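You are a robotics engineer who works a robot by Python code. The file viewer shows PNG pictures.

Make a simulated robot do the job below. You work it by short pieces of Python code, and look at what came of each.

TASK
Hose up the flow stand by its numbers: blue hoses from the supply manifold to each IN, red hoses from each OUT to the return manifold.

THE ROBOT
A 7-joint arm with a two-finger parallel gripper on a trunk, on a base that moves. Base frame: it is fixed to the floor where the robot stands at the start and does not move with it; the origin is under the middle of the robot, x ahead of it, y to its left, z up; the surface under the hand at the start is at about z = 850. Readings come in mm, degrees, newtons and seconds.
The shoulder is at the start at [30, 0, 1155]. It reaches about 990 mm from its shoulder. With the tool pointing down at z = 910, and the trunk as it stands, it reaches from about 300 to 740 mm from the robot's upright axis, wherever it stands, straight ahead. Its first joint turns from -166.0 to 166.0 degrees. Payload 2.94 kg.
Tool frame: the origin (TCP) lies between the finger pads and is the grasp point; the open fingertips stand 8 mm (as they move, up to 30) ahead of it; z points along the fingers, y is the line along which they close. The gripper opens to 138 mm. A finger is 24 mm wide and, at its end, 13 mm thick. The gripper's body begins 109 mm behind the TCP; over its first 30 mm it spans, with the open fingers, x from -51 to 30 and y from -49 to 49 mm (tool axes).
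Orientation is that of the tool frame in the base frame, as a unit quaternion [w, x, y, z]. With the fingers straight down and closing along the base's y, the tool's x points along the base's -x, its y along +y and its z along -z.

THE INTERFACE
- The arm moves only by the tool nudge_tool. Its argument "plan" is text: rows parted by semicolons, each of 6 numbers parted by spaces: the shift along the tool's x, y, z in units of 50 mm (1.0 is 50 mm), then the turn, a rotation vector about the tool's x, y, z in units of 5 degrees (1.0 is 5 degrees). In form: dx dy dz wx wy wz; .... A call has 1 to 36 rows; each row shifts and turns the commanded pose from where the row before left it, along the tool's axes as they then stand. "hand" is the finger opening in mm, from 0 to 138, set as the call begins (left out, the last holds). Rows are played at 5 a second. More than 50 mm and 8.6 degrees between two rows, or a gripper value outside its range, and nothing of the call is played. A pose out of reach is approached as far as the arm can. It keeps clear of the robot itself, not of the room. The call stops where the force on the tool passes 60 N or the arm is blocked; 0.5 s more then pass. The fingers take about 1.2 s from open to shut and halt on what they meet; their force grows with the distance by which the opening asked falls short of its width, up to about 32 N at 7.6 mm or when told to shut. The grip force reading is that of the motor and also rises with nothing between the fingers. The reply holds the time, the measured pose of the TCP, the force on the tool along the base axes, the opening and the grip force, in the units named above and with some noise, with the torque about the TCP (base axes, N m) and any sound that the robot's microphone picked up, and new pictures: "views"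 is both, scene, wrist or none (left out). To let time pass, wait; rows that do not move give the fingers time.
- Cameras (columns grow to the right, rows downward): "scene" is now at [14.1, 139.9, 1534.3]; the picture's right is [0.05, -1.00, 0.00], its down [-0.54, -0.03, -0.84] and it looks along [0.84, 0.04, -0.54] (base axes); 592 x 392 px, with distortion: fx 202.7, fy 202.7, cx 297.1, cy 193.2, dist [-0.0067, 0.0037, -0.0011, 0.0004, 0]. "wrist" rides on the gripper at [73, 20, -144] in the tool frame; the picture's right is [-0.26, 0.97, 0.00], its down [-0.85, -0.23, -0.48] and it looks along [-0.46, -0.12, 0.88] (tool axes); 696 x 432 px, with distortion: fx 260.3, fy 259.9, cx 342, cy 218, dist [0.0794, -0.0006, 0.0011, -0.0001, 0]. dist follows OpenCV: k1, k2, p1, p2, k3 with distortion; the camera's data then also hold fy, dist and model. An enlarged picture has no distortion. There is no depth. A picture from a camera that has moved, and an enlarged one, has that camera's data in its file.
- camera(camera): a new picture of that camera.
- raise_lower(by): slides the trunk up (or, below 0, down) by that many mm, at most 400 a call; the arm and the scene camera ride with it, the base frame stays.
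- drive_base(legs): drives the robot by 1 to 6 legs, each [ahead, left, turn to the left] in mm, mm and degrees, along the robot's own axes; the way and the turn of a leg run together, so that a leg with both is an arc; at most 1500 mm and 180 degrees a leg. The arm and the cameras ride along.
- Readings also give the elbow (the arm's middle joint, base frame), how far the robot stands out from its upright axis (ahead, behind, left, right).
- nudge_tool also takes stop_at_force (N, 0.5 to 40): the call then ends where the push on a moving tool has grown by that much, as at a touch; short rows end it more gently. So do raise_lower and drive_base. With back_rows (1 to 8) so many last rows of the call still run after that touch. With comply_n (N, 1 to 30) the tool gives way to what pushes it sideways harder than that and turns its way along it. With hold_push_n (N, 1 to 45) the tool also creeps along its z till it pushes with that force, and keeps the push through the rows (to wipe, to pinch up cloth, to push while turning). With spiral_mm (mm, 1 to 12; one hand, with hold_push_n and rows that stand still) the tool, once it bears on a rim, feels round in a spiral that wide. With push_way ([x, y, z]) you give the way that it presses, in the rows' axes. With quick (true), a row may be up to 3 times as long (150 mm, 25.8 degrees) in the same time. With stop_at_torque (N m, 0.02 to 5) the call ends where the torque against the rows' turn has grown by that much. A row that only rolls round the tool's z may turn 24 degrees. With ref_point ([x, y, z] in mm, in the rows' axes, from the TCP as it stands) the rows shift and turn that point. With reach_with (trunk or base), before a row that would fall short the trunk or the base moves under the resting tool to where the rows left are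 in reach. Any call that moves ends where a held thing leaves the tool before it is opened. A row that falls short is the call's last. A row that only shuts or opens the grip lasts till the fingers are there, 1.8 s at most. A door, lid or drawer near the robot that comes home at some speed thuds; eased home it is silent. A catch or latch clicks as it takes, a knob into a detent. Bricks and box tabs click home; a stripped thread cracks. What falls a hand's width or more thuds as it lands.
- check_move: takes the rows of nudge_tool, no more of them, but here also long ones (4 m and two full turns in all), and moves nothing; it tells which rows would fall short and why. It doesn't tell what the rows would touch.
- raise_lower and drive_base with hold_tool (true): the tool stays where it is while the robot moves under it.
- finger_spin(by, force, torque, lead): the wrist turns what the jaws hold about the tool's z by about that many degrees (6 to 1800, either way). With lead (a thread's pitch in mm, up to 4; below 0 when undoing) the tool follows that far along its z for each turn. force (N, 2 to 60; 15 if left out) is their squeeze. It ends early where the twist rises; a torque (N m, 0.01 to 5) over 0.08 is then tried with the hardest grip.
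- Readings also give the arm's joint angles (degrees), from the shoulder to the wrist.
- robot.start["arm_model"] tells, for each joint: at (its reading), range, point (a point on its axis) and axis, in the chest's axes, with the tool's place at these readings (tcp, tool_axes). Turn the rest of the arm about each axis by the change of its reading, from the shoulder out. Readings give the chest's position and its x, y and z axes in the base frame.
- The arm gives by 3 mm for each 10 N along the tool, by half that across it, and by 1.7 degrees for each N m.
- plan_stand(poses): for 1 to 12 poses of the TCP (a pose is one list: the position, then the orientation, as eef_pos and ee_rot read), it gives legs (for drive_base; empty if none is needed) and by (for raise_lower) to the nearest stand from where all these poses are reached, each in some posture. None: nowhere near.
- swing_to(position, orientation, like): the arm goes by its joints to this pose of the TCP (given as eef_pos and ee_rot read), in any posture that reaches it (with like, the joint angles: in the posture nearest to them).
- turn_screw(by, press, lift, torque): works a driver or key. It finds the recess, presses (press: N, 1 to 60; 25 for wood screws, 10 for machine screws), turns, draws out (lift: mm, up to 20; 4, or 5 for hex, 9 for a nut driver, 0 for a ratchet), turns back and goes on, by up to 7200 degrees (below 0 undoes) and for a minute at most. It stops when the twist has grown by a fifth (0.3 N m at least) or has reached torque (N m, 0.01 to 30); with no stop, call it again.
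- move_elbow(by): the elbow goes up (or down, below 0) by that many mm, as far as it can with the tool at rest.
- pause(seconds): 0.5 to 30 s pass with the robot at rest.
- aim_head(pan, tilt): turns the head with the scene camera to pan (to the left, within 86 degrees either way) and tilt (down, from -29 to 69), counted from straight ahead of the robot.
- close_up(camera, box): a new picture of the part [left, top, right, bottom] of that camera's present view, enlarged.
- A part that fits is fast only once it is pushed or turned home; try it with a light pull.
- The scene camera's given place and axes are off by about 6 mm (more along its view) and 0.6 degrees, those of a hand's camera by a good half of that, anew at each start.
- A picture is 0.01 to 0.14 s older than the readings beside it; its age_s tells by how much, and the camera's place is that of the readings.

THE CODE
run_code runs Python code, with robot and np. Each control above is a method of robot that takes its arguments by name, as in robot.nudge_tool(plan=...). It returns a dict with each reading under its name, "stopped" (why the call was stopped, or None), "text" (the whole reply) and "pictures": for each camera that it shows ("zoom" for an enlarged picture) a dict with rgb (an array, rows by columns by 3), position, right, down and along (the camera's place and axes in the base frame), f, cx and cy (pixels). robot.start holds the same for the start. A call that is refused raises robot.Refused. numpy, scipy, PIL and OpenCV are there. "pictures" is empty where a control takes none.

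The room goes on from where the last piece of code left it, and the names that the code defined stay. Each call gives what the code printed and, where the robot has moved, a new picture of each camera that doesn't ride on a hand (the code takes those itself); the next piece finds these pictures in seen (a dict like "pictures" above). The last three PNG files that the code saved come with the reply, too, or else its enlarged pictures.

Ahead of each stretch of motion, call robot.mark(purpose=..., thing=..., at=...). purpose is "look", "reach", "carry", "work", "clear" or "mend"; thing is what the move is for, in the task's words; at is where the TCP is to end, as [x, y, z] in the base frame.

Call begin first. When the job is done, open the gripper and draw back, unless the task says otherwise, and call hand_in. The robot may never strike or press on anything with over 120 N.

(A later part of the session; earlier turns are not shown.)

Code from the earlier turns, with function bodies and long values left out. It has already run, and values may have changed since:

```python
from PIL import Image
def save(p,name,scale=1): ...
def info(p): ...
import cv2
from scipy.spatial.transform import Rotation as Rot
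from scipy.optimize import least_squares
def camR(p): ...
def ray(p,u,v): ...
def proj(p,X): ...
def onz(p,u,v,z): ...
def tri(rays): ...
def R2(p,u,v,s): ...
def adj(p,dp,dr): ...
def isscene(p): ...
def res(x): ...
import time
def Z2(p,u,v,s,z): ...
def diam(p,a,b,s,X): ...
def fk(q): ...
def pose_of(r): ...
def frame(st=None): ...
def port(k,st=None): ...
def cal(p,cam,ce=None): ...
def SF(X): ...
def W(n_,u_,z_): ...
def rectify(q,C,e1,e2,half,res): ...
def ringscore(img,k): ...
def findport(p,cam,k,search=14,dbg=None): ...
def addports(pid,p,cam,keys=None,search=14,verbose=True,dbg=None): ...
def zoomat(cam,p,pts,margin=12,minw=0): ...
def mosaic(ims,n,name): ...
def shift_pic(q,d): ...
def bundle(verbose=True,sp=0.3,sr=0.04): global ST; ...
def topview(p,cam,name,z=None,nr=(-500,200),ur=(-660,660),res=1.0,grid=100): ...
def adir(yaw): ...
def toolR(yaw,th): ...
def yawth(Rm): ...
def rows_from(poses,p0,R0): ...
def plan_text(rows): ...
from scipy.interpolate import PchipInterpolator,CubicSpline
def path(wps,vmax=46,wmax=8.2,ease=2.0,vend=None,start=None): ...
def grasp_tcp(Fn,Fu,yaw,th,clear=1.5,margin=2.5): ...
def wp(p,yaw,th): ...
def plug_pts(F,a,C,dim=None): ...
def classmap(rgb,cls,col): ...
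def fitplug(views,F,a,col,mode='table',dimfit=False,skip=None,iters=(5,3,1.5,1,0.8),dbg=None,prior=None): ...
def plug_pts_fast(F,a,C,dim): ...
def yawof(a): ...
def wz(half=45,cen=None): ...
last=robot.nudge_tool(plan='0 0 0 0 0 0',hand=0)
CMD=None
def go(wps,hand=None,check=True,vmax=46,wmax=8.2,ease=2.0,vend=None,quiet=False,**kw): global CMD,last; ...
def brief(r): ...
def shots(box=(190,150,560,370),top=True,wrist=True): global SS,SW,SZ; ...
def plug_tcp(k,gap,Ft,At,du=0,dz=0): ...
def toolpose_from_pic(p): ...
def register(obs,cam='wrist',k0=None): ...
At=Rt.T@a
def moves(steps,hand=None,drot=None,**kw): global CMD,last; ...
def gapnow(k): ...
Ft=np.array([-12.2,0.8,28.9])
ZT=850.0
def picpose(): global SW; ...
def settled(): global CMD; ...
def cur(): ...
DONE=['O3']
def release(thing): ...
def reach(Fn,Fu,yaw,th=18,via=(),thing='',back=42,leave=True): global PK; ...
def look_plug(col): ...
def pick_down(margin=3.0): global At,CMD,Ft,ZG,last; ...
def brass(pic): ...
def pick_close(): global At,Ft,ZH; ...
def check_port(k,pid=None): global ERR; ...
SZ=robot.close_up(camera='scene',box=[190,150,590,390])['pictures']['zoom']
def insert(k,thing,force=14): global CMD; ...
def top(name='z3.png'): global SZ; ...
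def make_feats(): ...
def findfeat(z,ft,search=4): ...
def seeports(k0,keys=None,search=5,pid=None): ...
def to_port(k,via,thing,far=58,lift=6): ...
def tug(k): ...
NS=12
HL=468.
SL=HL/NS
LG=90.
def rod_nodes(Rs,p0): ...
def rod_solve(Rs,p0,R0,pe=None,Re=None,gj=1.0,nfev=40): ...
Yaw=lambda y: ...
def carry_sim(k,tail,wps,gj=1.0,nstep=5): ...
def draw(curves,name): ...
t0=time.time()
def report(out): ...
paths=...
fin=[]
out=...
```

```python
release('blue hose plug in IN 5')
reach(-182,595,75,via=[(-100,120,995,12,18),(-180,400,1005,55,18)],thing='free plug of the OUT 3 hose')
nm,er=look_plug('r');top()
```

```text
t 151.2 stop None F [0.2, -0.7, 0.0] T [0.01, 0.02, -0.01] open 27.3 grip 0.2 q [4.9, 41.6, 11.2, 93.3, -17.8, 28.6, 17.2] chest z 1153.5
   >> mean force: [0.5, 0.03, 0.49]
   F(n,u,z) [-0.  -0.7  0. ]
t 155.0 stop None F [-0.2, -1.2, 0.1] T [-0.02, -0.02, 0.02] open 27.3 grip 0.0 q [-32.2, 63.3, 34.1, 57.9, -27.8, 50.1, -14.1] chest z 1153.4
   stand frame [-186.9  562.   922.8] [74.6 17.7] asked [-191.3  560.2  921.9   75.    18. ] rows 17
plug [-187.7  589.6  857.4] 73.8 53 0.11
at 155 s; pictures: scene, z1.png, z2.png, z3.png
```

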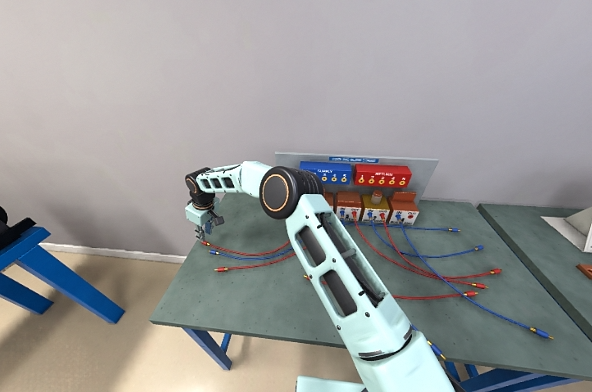

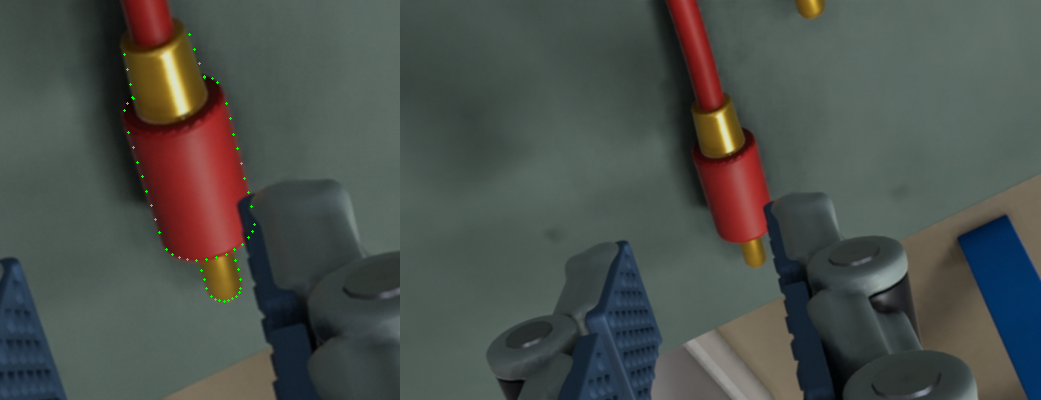

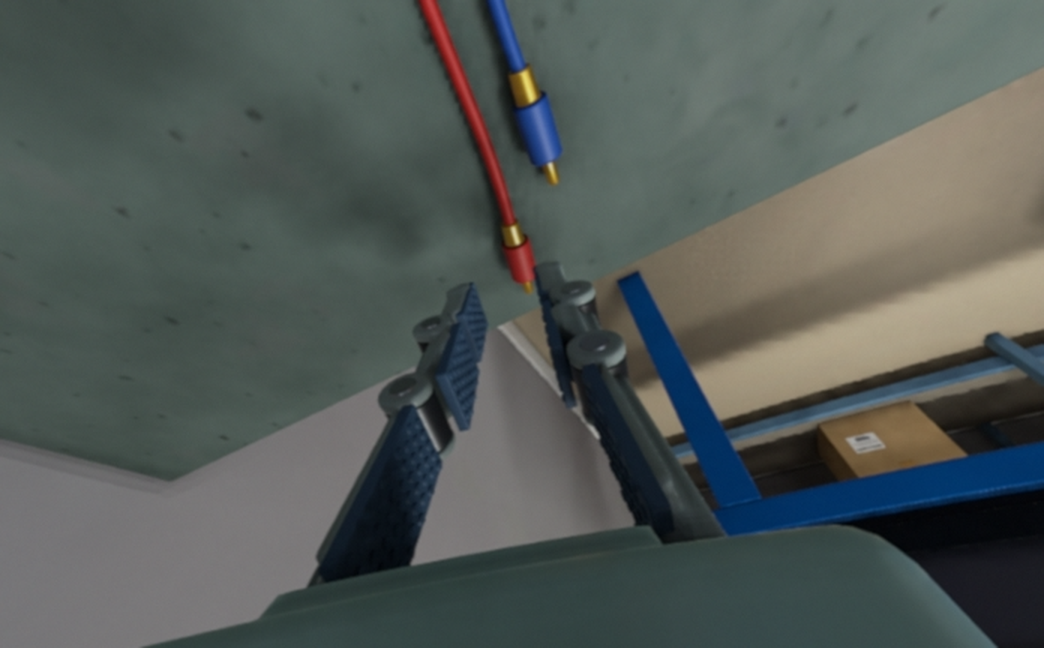

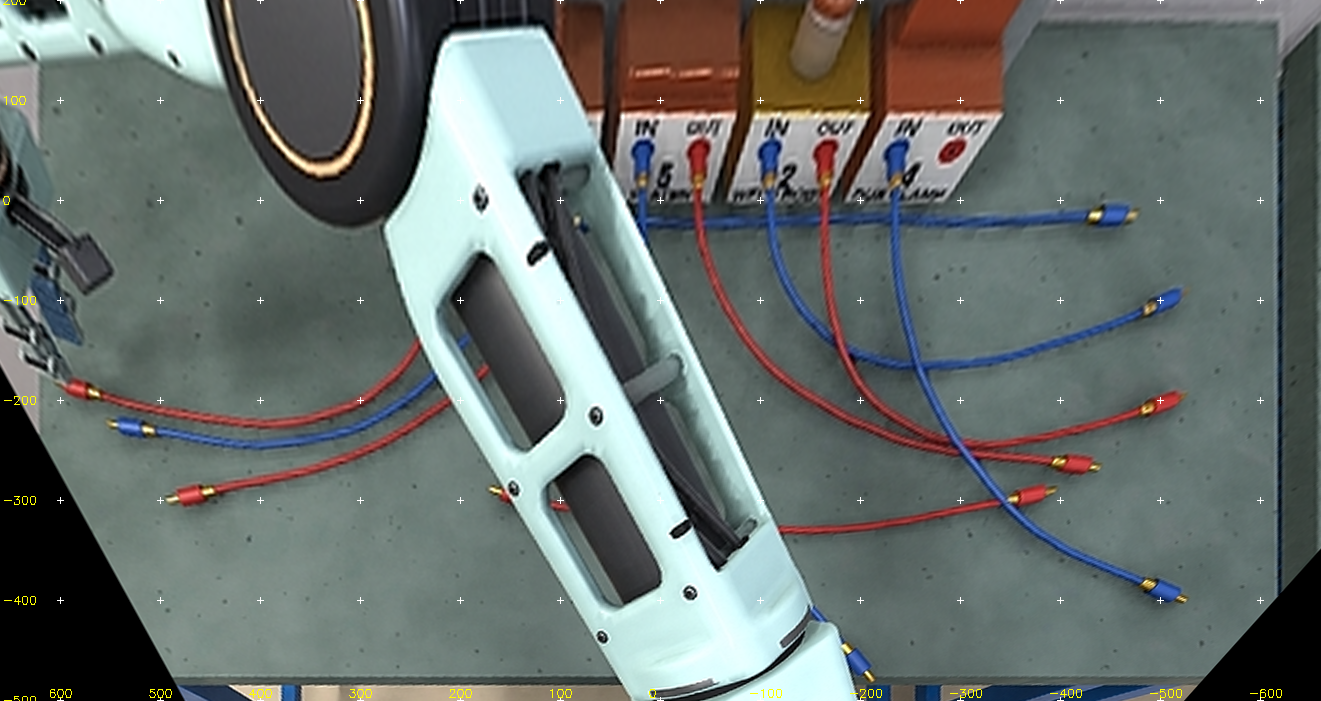

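```python
def FW_(lst):
    """waypoints of the sleeve front (n,u,height over table,yaw) -> TCP waypoints"""
    th=np.degrees(np.arctan2(At[2],-At[0]));return [wp(W(a,b,ZT+c)-toolR(y,th)@Ft,y,th) for a,b,c,y in lst]
assert pick_down(3.0) and pick_close()
to_port('R3',FW_([(-190,575,70,74),(-205,400,330,62),(-170,180,380,32),(-100,-20,295,8)]),'OUT 3 hose to RETURN 3',lift=10)
check_port('R3');shots((230,140,470,300),wrist=False);save(SW,'z2.png',1.5);check_port('R3');save(SZ,'z3.png',2)
```

```text
t 157.9 stop stopped in row 12: the force on the tool changed by as much as was asked; the commanded pose now lies on the row's line, as far along as the tool got F [-0.1, -0.7, -0.5] T [0.01, 0.01, -0.03] open 27.3 grip 0.0 q [-33.6, 65.9, 32.2, 59.0, -28.5, 45.9, -11.8] chest z 1153.4
axis z 857.8 Ft [-14.4  -0.1  31. ] [-0.952, 0.0, 0.305] margin 2.7 57 0.09
t 158.7 stop None F [-0.6, 0.3, 0.2] T [-0.01, 0.0, 0.02] open 14.9 grip 31.6 q [-33.6, 65.9, 32.2, 59.0, -28.5, 45.9, -11.8] chest z 1153.4
   >> mean force: [-0.06, -0.37, 0.01]
   F(n,u,z) [-0.5  0.5  0.2]
brass [[ 548.   485.8    6.5    0.    16. ]
 [5564.   343.6  182.3  123.   229. ]
 [1145.   408.9  359.4  338.   379. ]] [[ 597.   485.7    7.     0.    17. ]
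 [5751.   348.4  181.7  123.   228. ]
 [ 708.   408.9  361.4  342.   379. ]]
t 164.3 stop None F [0.1, -0.1, -0.4] T [0.01, -0.04, 0.01] open 14.9 grip 32.1 q [21.6, 35.2, 15.4, 78.5, -7.9, 50.3, -5.7] chest z 1153.7
   stand frame [  -9.  -118.2 1067.6] [-0.3 17.5] asked [  -5.5 -115.5 1070.6    0.    17.8] rows 26
ports ['O4', 'R5', 'R1', 'R2', 'S4', 'S5'] labels 15 offset [-1.22, -0.42, -0.53] sd 0.06 median res 0.15
ferrule then [5751.   348.4  181.7  123.   228. ] now [131184.     254.     131.6      0.     390. ]
tip rel port [-10.52, -2.49, -1.14] plug yaw -0.3 pitch -0.3
ports ['O4', 'R5', 'R1', 'R2', 'S4', 'S5'] labels 15 offset [-1.22, -0.43, -0.52] sd 0.06 median res 0.18
ferrule then [5751.   348.4  181.7  123.   228. ] now [131250.     254.     131.6      0.     389. ]
tip rel port [-10.53, -2.48, -1.27] plug yaw -0.3 pitch -0.3
at 168 s; pictures: scene, z1.png, z2.png, z3.png
```

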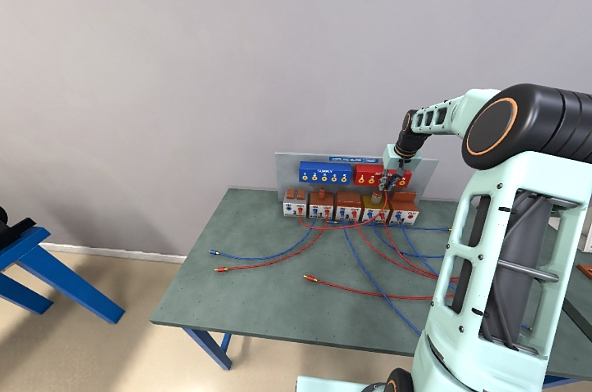

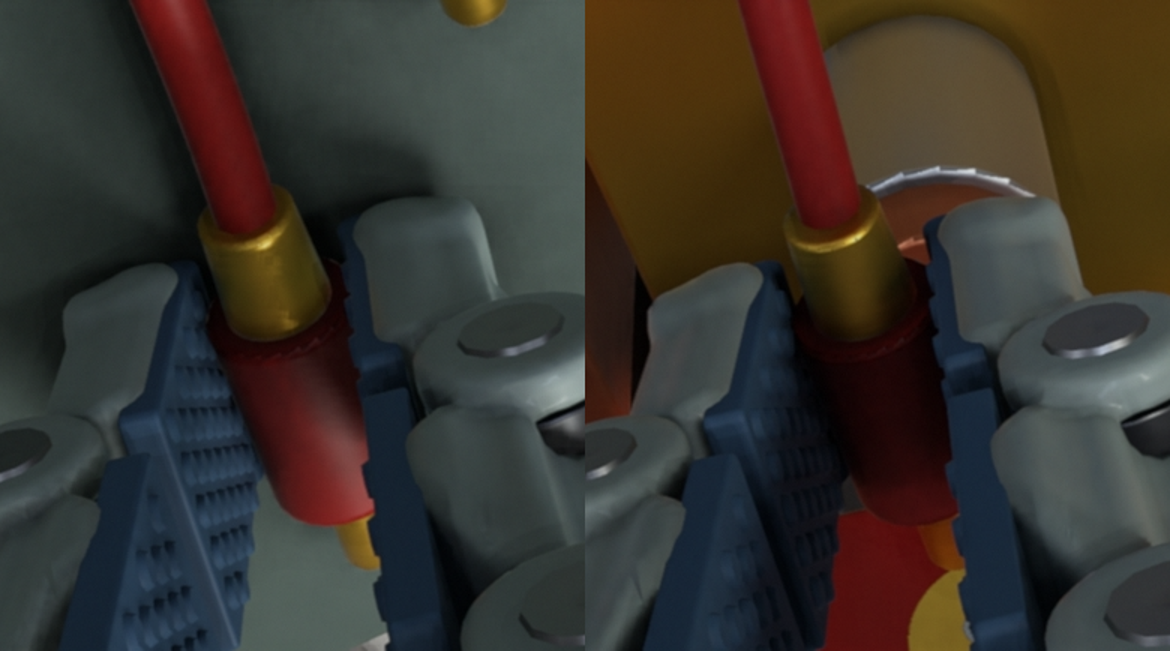

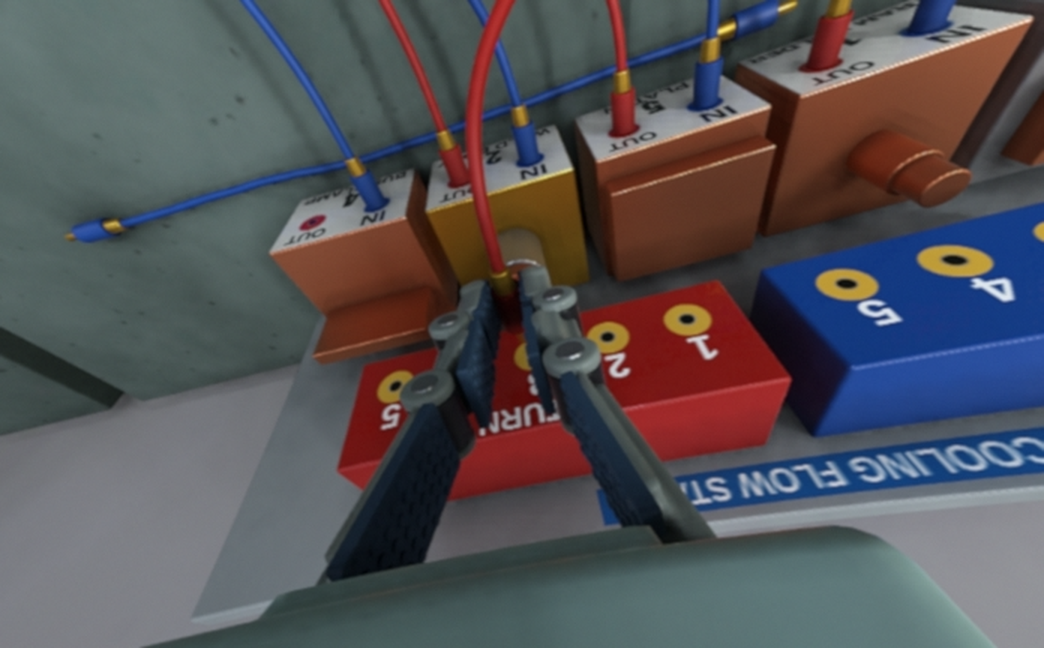

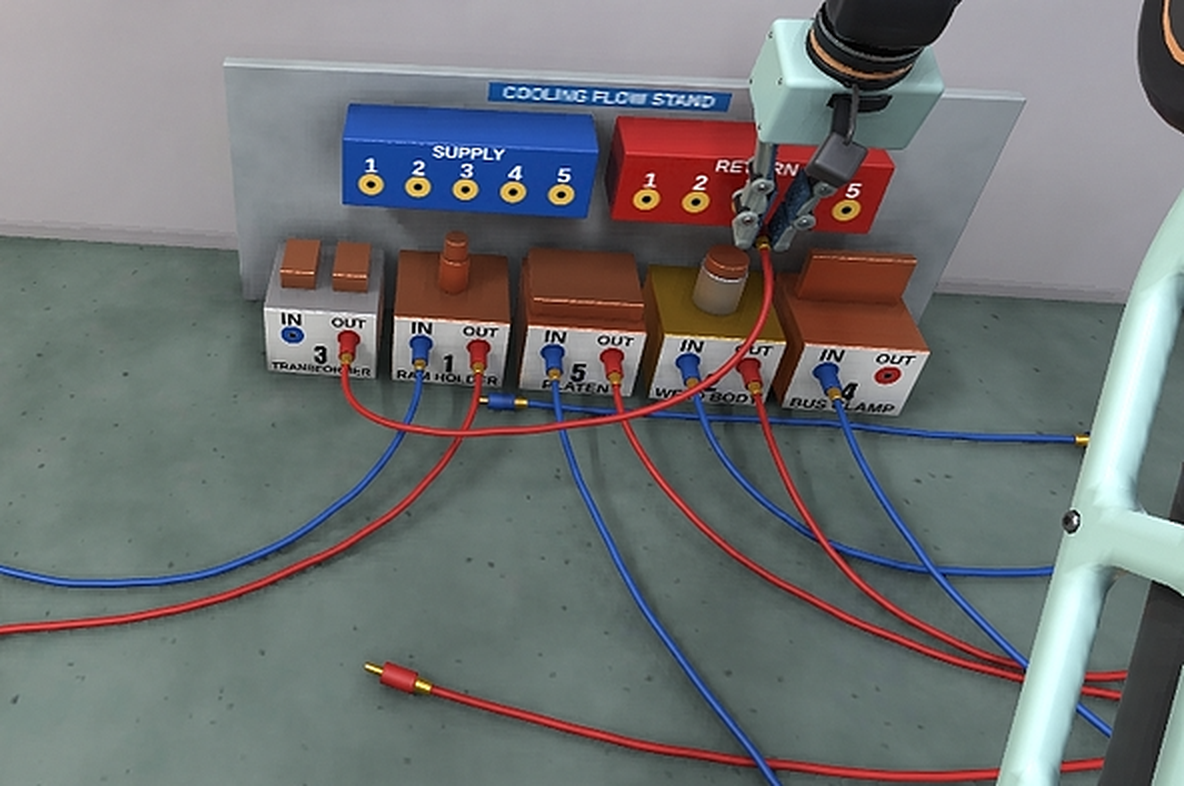

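```python
assert insert('R3','OUT 3 hose plug into RETURN 3') and tug('R3')
release('red hose plug in RETURN 3')
reach(-396,-514,-114,via=[(-130,-230,1110,-35,18),(-290,-400,1030,-90,18)],thing='free plug of the IN 4 hose')
nm,er=look_plug('b');top()
```

```text
t 170.6 stop stopped in row 12: the force on the tool changed by as much as was asked; the commanded pose now lies on the row's line, as far along as the tool got F [-4.8, -1.6, 0.5] T [0.01, 0.07, 0.01] open 14.9 grip 32.3 q [19.7, 39.6, 14.9, 70.4, -8.3, 54.6, -5.3] chest z 1153.7
   >> heard: snap
   F(n,u,z) [-5.1  0.1  0.5]
ports ['O4', 'R5', 'R1', 'R2', 'S4', 'S5'] labels 10 offset [-0.94, -0.43, -0.34] sd 0.06 median res 0.12
sleeve front rel port [-0.6, -0.1, 0.13]
ports ['O4', 'R5', 'R1', 'R2', 'S4', 'S5'] labels 10 offset [-0.94, -0.43, -0.34] sd 0.06 median res 0.12
t 171.7 stop None F [4.0, 0.0, -1.6] T [0.06, -0.09, -0.01] open 14.9 grip 32.8 q [20.0, 38.8, 15.0, 72.0, -8.1, 53.1, -5.3] chest z 1153.2
   >> mean force: [3.79, 0.9, -0.95]
   F(n,u,z) [ 3.8 -1.3 -1.6]
ports ['O4', 'R5', 'R1', 'R2', 'S4', 'S5'] labels 9 offset [-0.99, 0.27, -0.75] sd 0.06 median res 0.11
pull 3.9 N, plug moved -0.00 mm
t 172.7 stop None F [-0.9, 0.2, 0.2] T [0.04, 0.0, 0.01] open 27.6 grip 0.0 q [20.0, 38.9, 14.9, 71.7, -8.1, 53.3, -5.3] chest z 1153.2
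   >> mean force: [-0.2, 0.43, -0.57]
   F(n,u,z) [-0.8  0.5  0.2]
t 177.0 stop None F [-0.1, 0.2, 0.4] T [-0.02, 0.0, 0.01] open 27.6 grip 0.1 q [37.8, 38.1, -20.2, 102.3, -7.0, 33.3, 66.6] chest z 1152.3
   stand frame [-384.1 -476.7  926. ] [-114.2   18.2] asked [-381.3 -481.   921.9 -114.    18. ] rows 19
plug [-397.3 -509.7  857.4] -113.4 56 0.08
at 177 s; pictures: scene, z1.png, z2.png, z3.png
```

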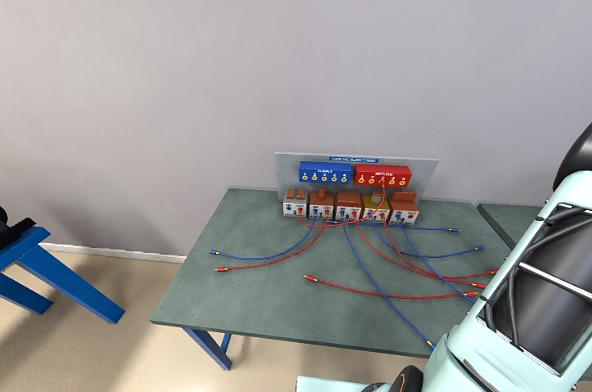

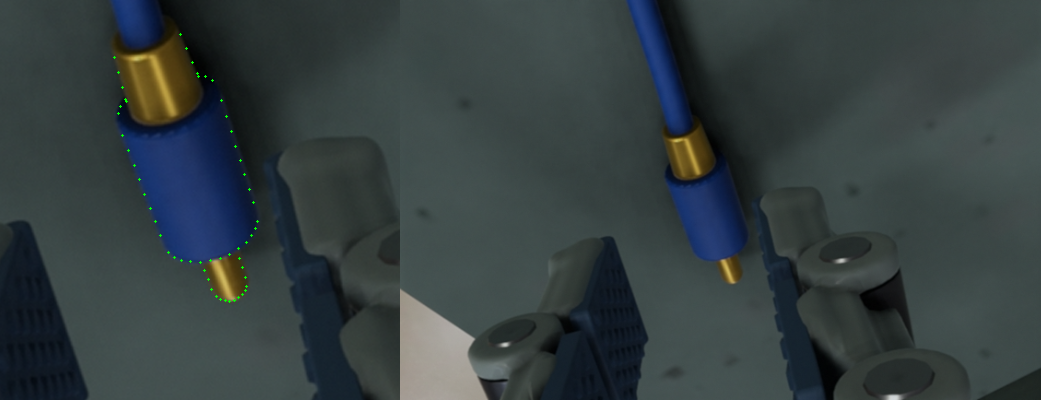

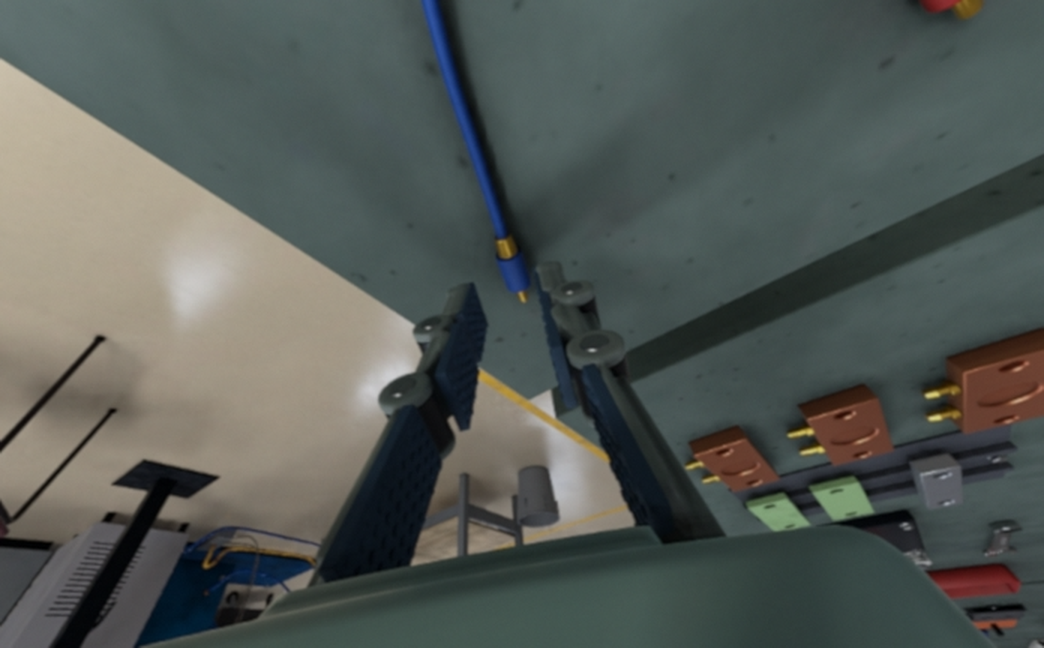

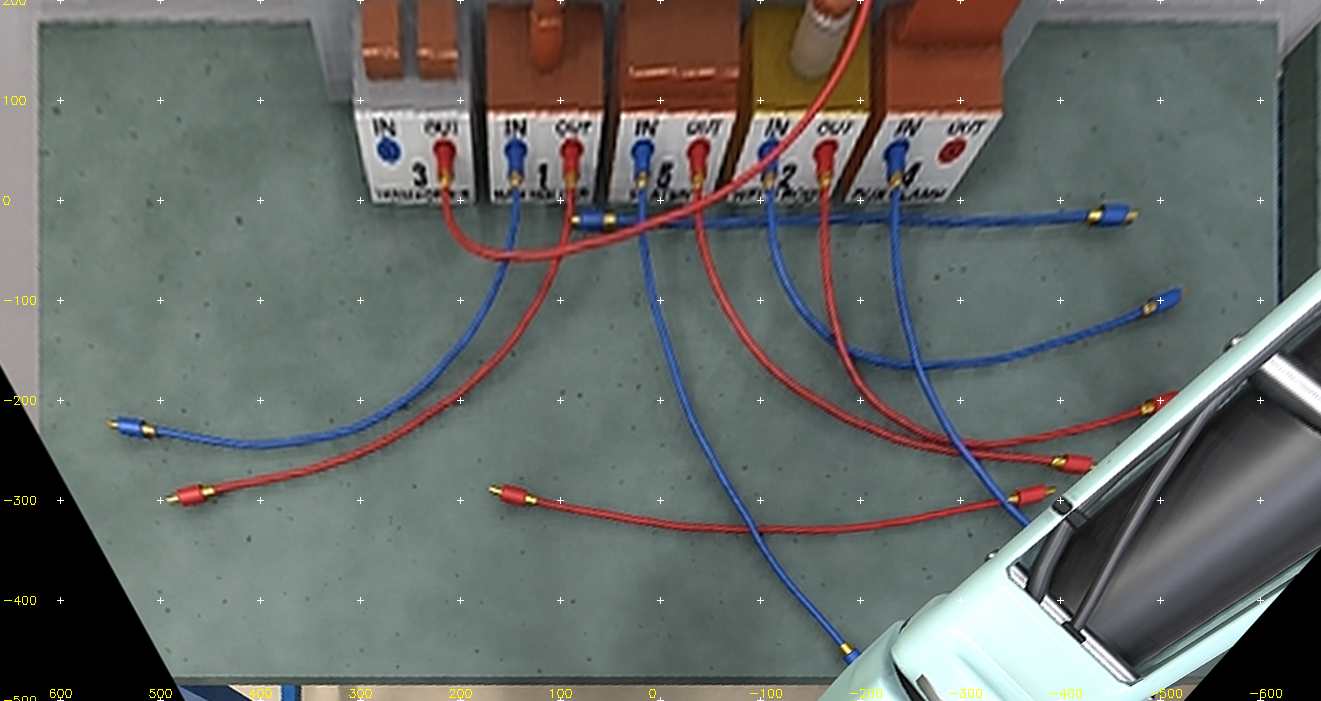

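```python
def front(name='z3.png'):
    global SZ
    SZ=robot.close_up(camera='scene',box=[230,140,470,300])['pictures']['zoom'];save(SZ,name,2)
assert pick_down(3.0) and pick_close()
to_port('S4',FW_([(-385,-498,70,-112),(-270,-380,320,-85),(-175,-180,380,-35),(-100,0,295,-8)]),'IN 4 hose to SUPPLY 4',lift=10)
check_port('S4');front()
```

```text
t 180.1 stop stopped in row 13: the force on the tool changed by as much as was asked; the commanded pose now lies on the row's line, as far along as the tool got F [0.5, -0.1, 0.3] T [-0.01, -0.01, -0.02] open 27.6 grip 0.1 q [39.8, 43.5, -19.3, 101.0, -6.0, 28.7, 65.6] chest z 1152.3
axis z 857.7 Ft [-13.1   0.7  30.8] [-0.95, 0.006, 0.312] margin 1.3 58 0.06
t 180.8 stop None F [-0.7, -0.4, 0.3] T [-0.03, 0.01, 0.0] open 14.7 grip 31.9 q [39.8, 43.5, -19.3, 101.0, -6.0, 28.7, 65.6] chest z 1152.3
   >> mean force: [0.03, 0.02, 0.03]
   F(n,u,z) [-0.8 -0.1  0.3]
brass [[4826.   342.6  174.7  116.   218. ]
 [1041.   412.   352.6  333.   371. ]] [[5382.   344.4  174.9  116.   218. ]
 [ 670.   406.1  353.8  337.   371. ]]
t 186.4 stop None F [0.3, 0.0, -1.0] T [0.0, -0.05, 0.0] open 14.7 grip 32.0 q [-1.0, 35.1, 10.1, 78.1, -10.8, 50.2, 14.6] chest z 1152.5
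   stand frame [   1.6   72.  1067.1] [-0.4 17.7] asked [  -4.3   74.5 1070.6    0.    18.2] rows 26
ports ['R1', 'R2', 'R4', 'R5', 'I3', 'S1', 'S2', 'S3'] labels 23 offset [-0.26, -0.21, -0.16] sd 0.04 median res 0.12
ferrule then [5382.   344.4  174.9  116.   218. ] now [82449.    142.7   144.4     0.    330. ]
tip rel port [-2.01, -2.54, -2.22] plug yaw -0.4 pitch -0.5
at 186 s; pictures: scene, z1.png, z2.png, z3.png
```

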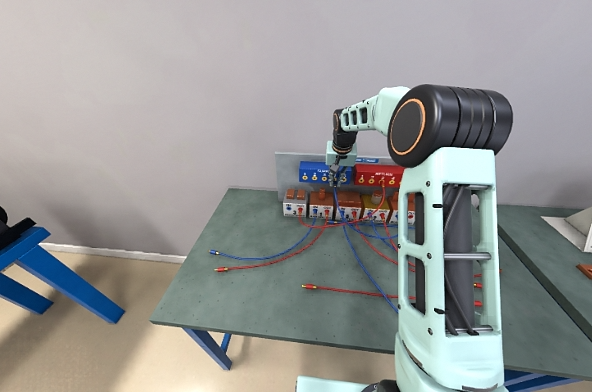

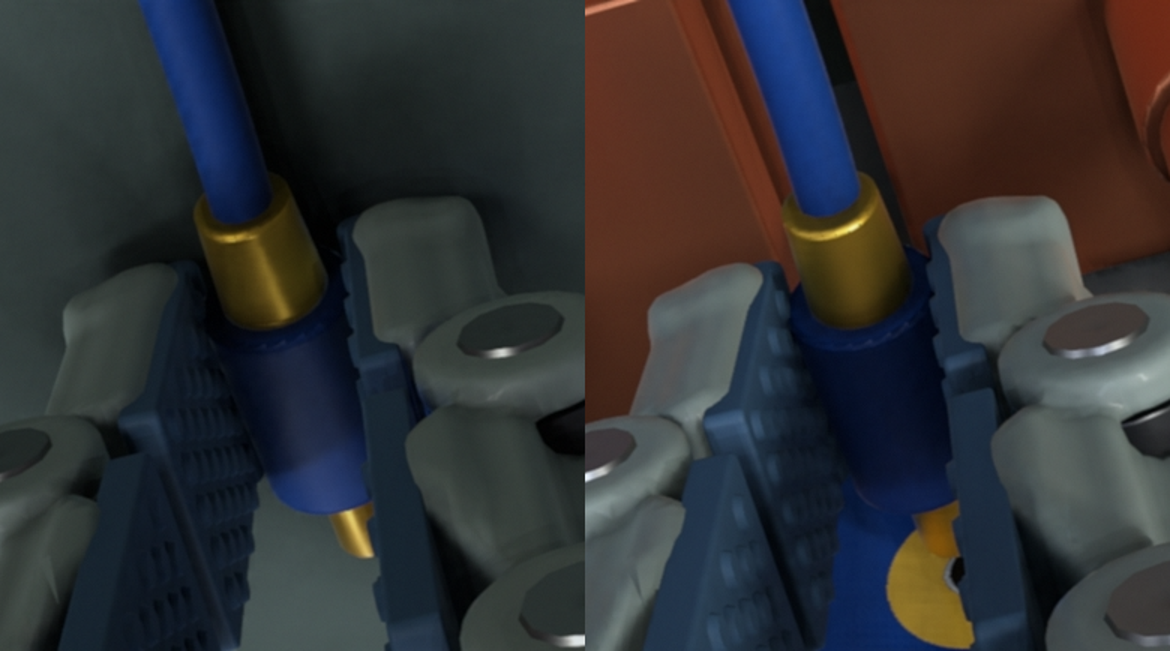

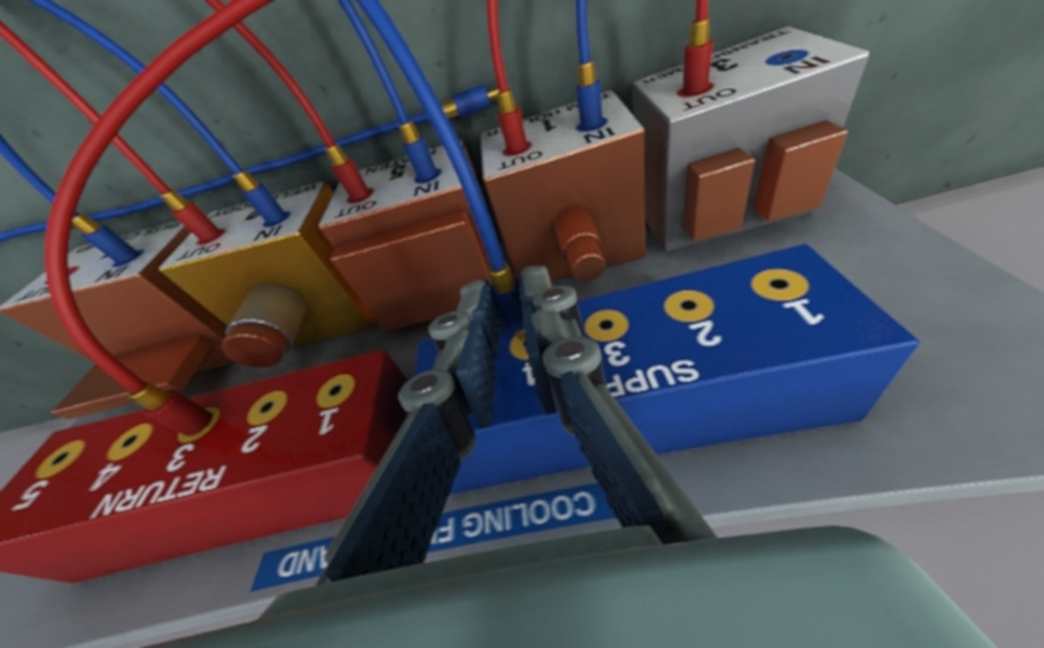

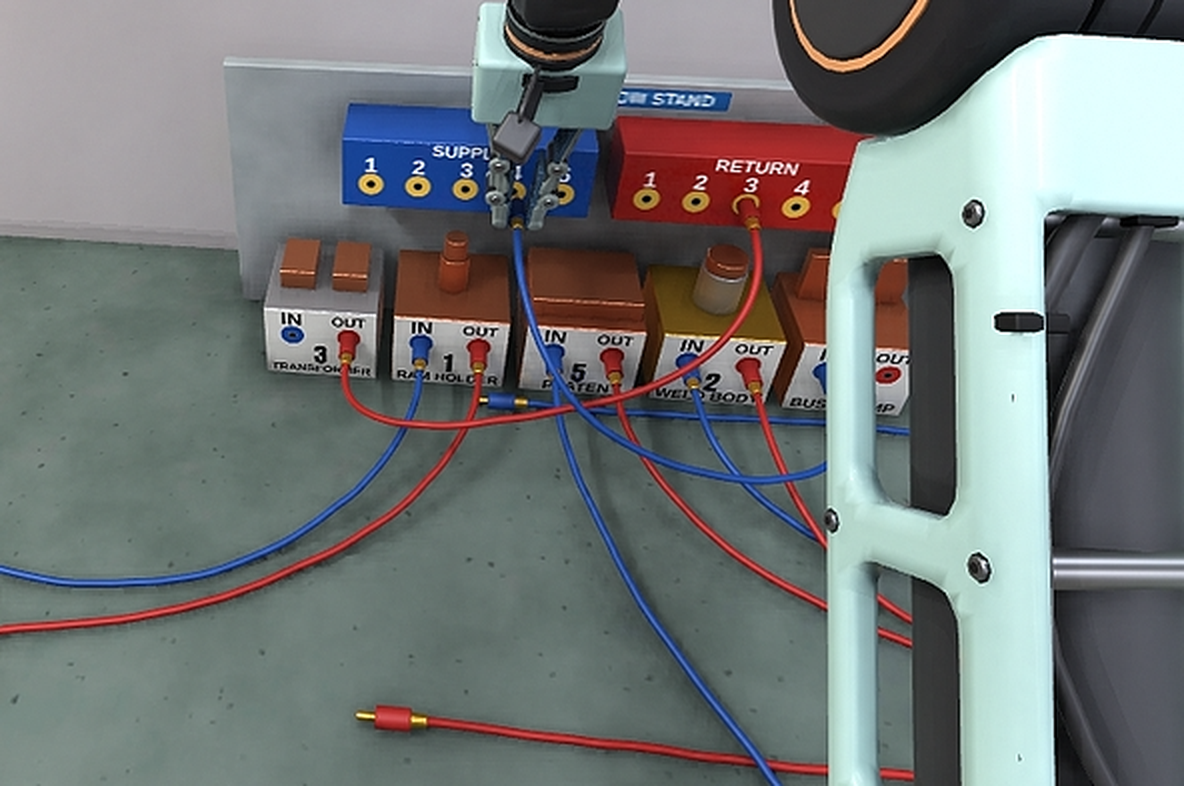

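```python
assert insert('S4','IN 4 hose plug into SUPPLY 4') and tug('S4')
y0,t0=yawth(CMD[1]);CMD=(CMD[0],toolR(y0-0.35,t0))
release('blue hose plug in SUPPLY 4')
reach(-199,-511,-73,via=[(-90,-60,1140,-15,18),(-170,-330,1070,-55,18)],thing='free plug of the OUT 2 hose')
nm,er=look_plug('r');top()
```

```text
t 189.3 stop stopped in row 12: the force on the tool changed by as much as was asked; the commanded pose now lies on the row's line, as far along as the tool got F [-4.5, -1.9, 1.7] T [-0.05, 0.08, -0.02] open 14.7 grip 31.4 q [-1.5, 38.4, 9.9, 72.0, -10.8, 53.7, 14.1] chest z 1152.5
   >> heard: snap
   F(n,u,z) [-4.9 -0.3  1.7]
ports ['R1', 'R2', 'R4', 'R5', 'I3', 'S1', 'S2', 'S3'] labels 21 offset [0.45, -0.45, -0.95] sd 0.05 median res 0.09
sleeve front rel port [-0.44, -0.13, -0.05]
ports ['R1', 'R2', 'R4', 'R5', 'I3', 'S1', 'S2', 'S3'] labels 21 offset [0.45, -0.45, -0.95] sd 0.05 median res 0.09
t 190.3 stop None F [4.0, 0.8, -1.7] T [0.01, -0.07, -0.01] open 14.7 grip 32.0 q [-1.6, 37.3, 9.8, 73.9, -11.0, 51.9, 14.5] chest z 1153.5
   >> mean force: [4.36, 0.67, -1.78]
   F(n,u,z) [ 4.  -0.6 -1.7]
ports ['R1', 'R2', 'R4', 'R5', 'I3', 'S1', 'S2', 'S3'] labels 21 offset [-0.11, 0.06, -0.17] sd 0.05 median res 0.15
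pull 4.3 N, plug moved -0.05 mm
t 191.8 stop None F [-0.1, 0.7, 0.5] T [-0.02, 0.0, -0.05] open 27.6 grip 0.0 q [-1.6, 37.5, 9.8, 73.7, -11.0, 51.9, 14.5] chest z 1154.1
   >> mean force: [0.31, 0.13, -0.33]
   F(n,u,z) [0.1 0.7 0.5]
t 196.0 stop None F [-1.4, 0.7, 0.2] T [0.0, 0.03, -0.02] open 27.6 grip 0.1 q [34.6, 46.1, -13.9, 84.5, 1.8, 34.9, 28.5] chest z 1154.1
   stand frame [-210.1 -477.6  926.4] [-72.7  17.8] asked [-209.5 -476.5  921.9  -73.    18. ] rows 19
plug [-203.3 -510.1  857.4] -71.8 56 0.1
at 196 s; pictures: scene, z1.png, z2.png, z3.png
```

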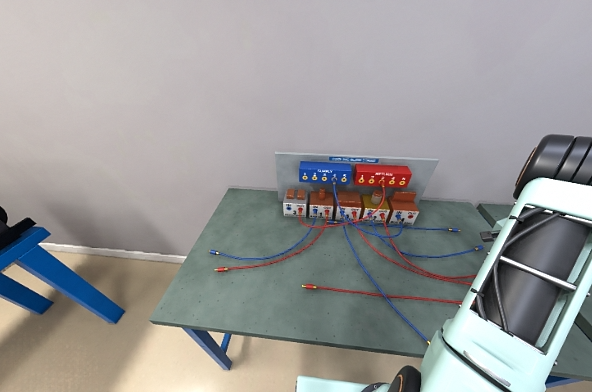

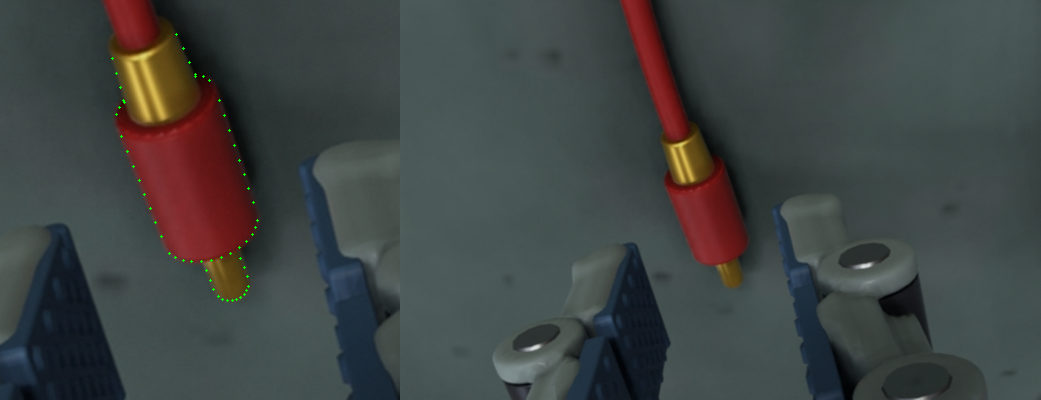

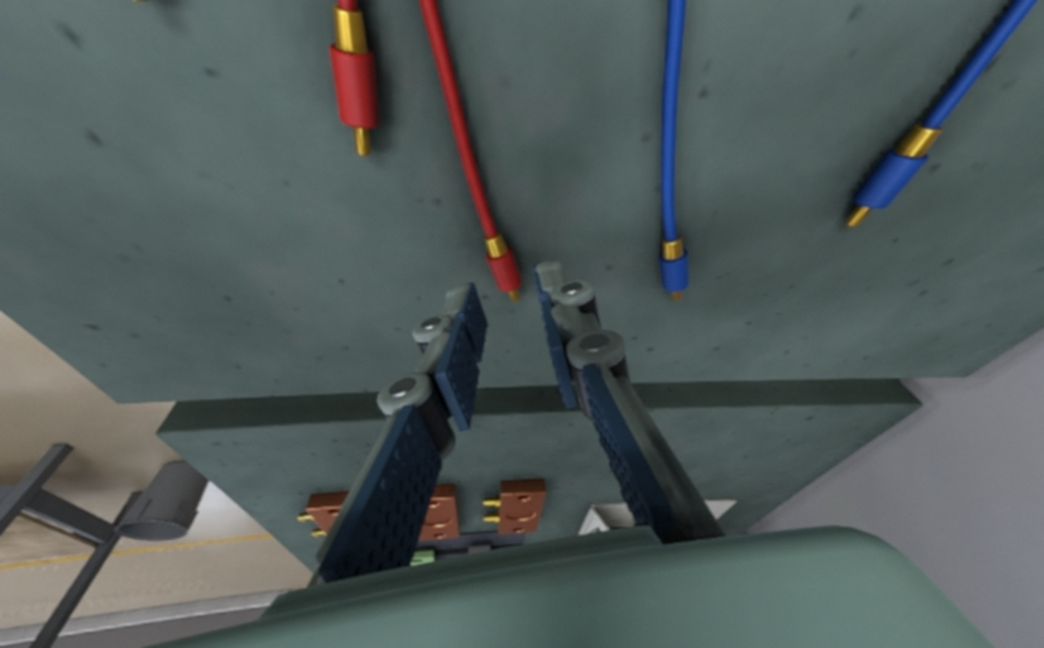

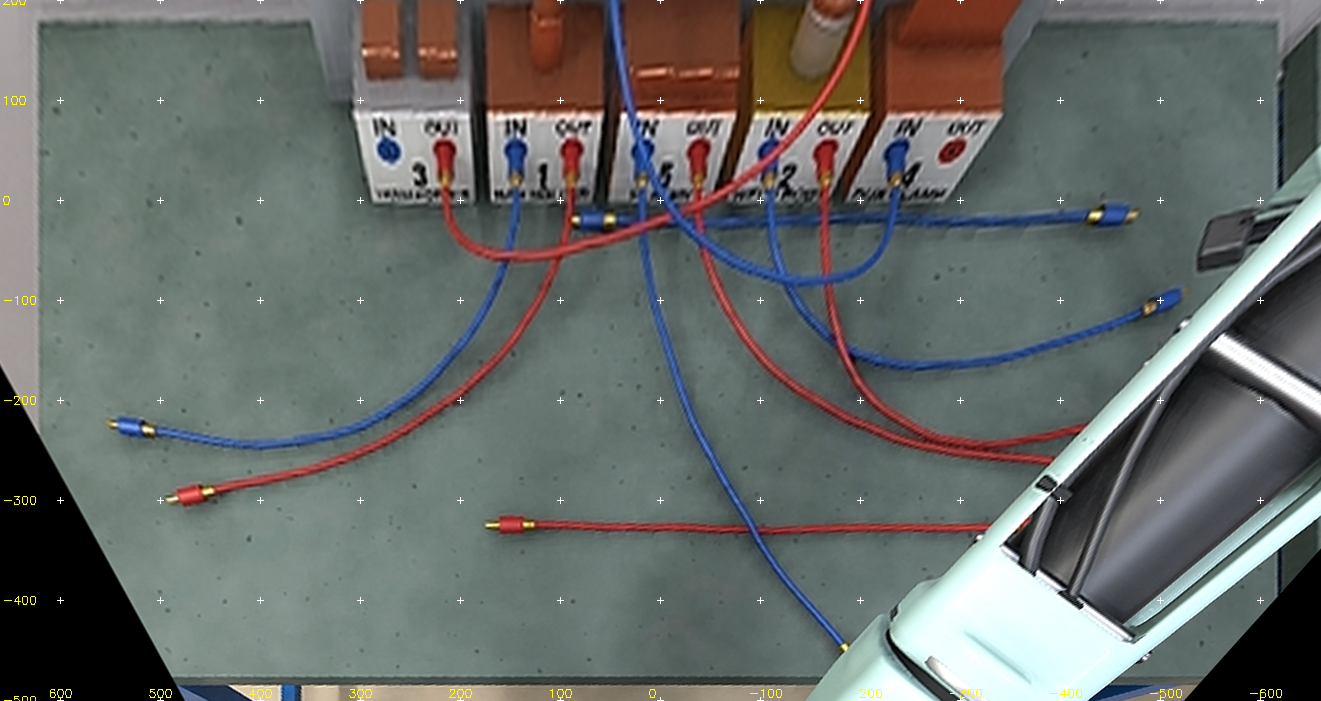

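```python
assert pick_down(3.3) and pick_close()
to_port('R2',FW_([(-210,-498,70,-72),(-255,-340,240,-62),(-200,-160,295,-26),(-90,-85,245,-5)]),'OUT 2 hose to RETURN 2',lift=10)
check_port('R2');front()
```

```text
t 198.9 stop stopped in row 12: the force on the tool changed by as much as was asked; the commanded pose now lies on the row's line, as far along as the tool got F [0.2, 0.0, 0.5] T [0.01, 0.01, -0.02] open 27.6 grip 0.1 q [36.4, 50.9, -12.7, 83.5, 2.3, 30.8, 26.7] chest z 1154.1
axis z 857.8 Ft [-14.9   1.3  31.2] [-0.952, -0.002, 0.305] margin 3.2 58 0.05
t 199.8 stop None F [0.1, 0.3, -0.3] T [-0.03, -0.05, 0.05] open 14.7 grip 32.1 q [36.4, 50.9, -12.7, 83.5, 2.3, 30.8, 26.7] chest z 1154.1
   >> mean force: [-0.24, -0.15, 0.29]
   F(n,u,z) [ 0.2  0.2 -0.3]
brass [[5712.   354.8  182.6  123.   228. ]
 [1099.   417.4  359.5  339.   378. ]] [[5726.   349.3  184.6  125.   230. ]
 [ 746.   406.6  364.3  346.   381. ]]
t 204.4 stop None F [0.0, -0.6, 0.0] T [0.03, -0.01, 0.03] open 14.7 grip 32.1 q [7.7, 33.8, 0.5, 79.4, 2.5, 49.5, -8.6] chest z 1154.1
   stand frame [  -4.6  -74.9 1068.9] [-0.1 17.5] asked [  -6.   -75.5 1070.6    0.    17.8] rows 21
ports ['O4', 'R5', 'R4', 'S5', 'S3'] labels 11 offset [-0.71, -0.22, 0.52] sd 0.05 median res 0.10
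ferrule then [5726.   349.3  184.6  125.   230. ] now [69226.    226.    112.6     0.    298. ]
tip rel port [-6.08, 0.68, -0.97] plug yaw -0.1 pitch -0.3
at 205 s; pictures: scene, z1.png, z2.png, z3.png
```

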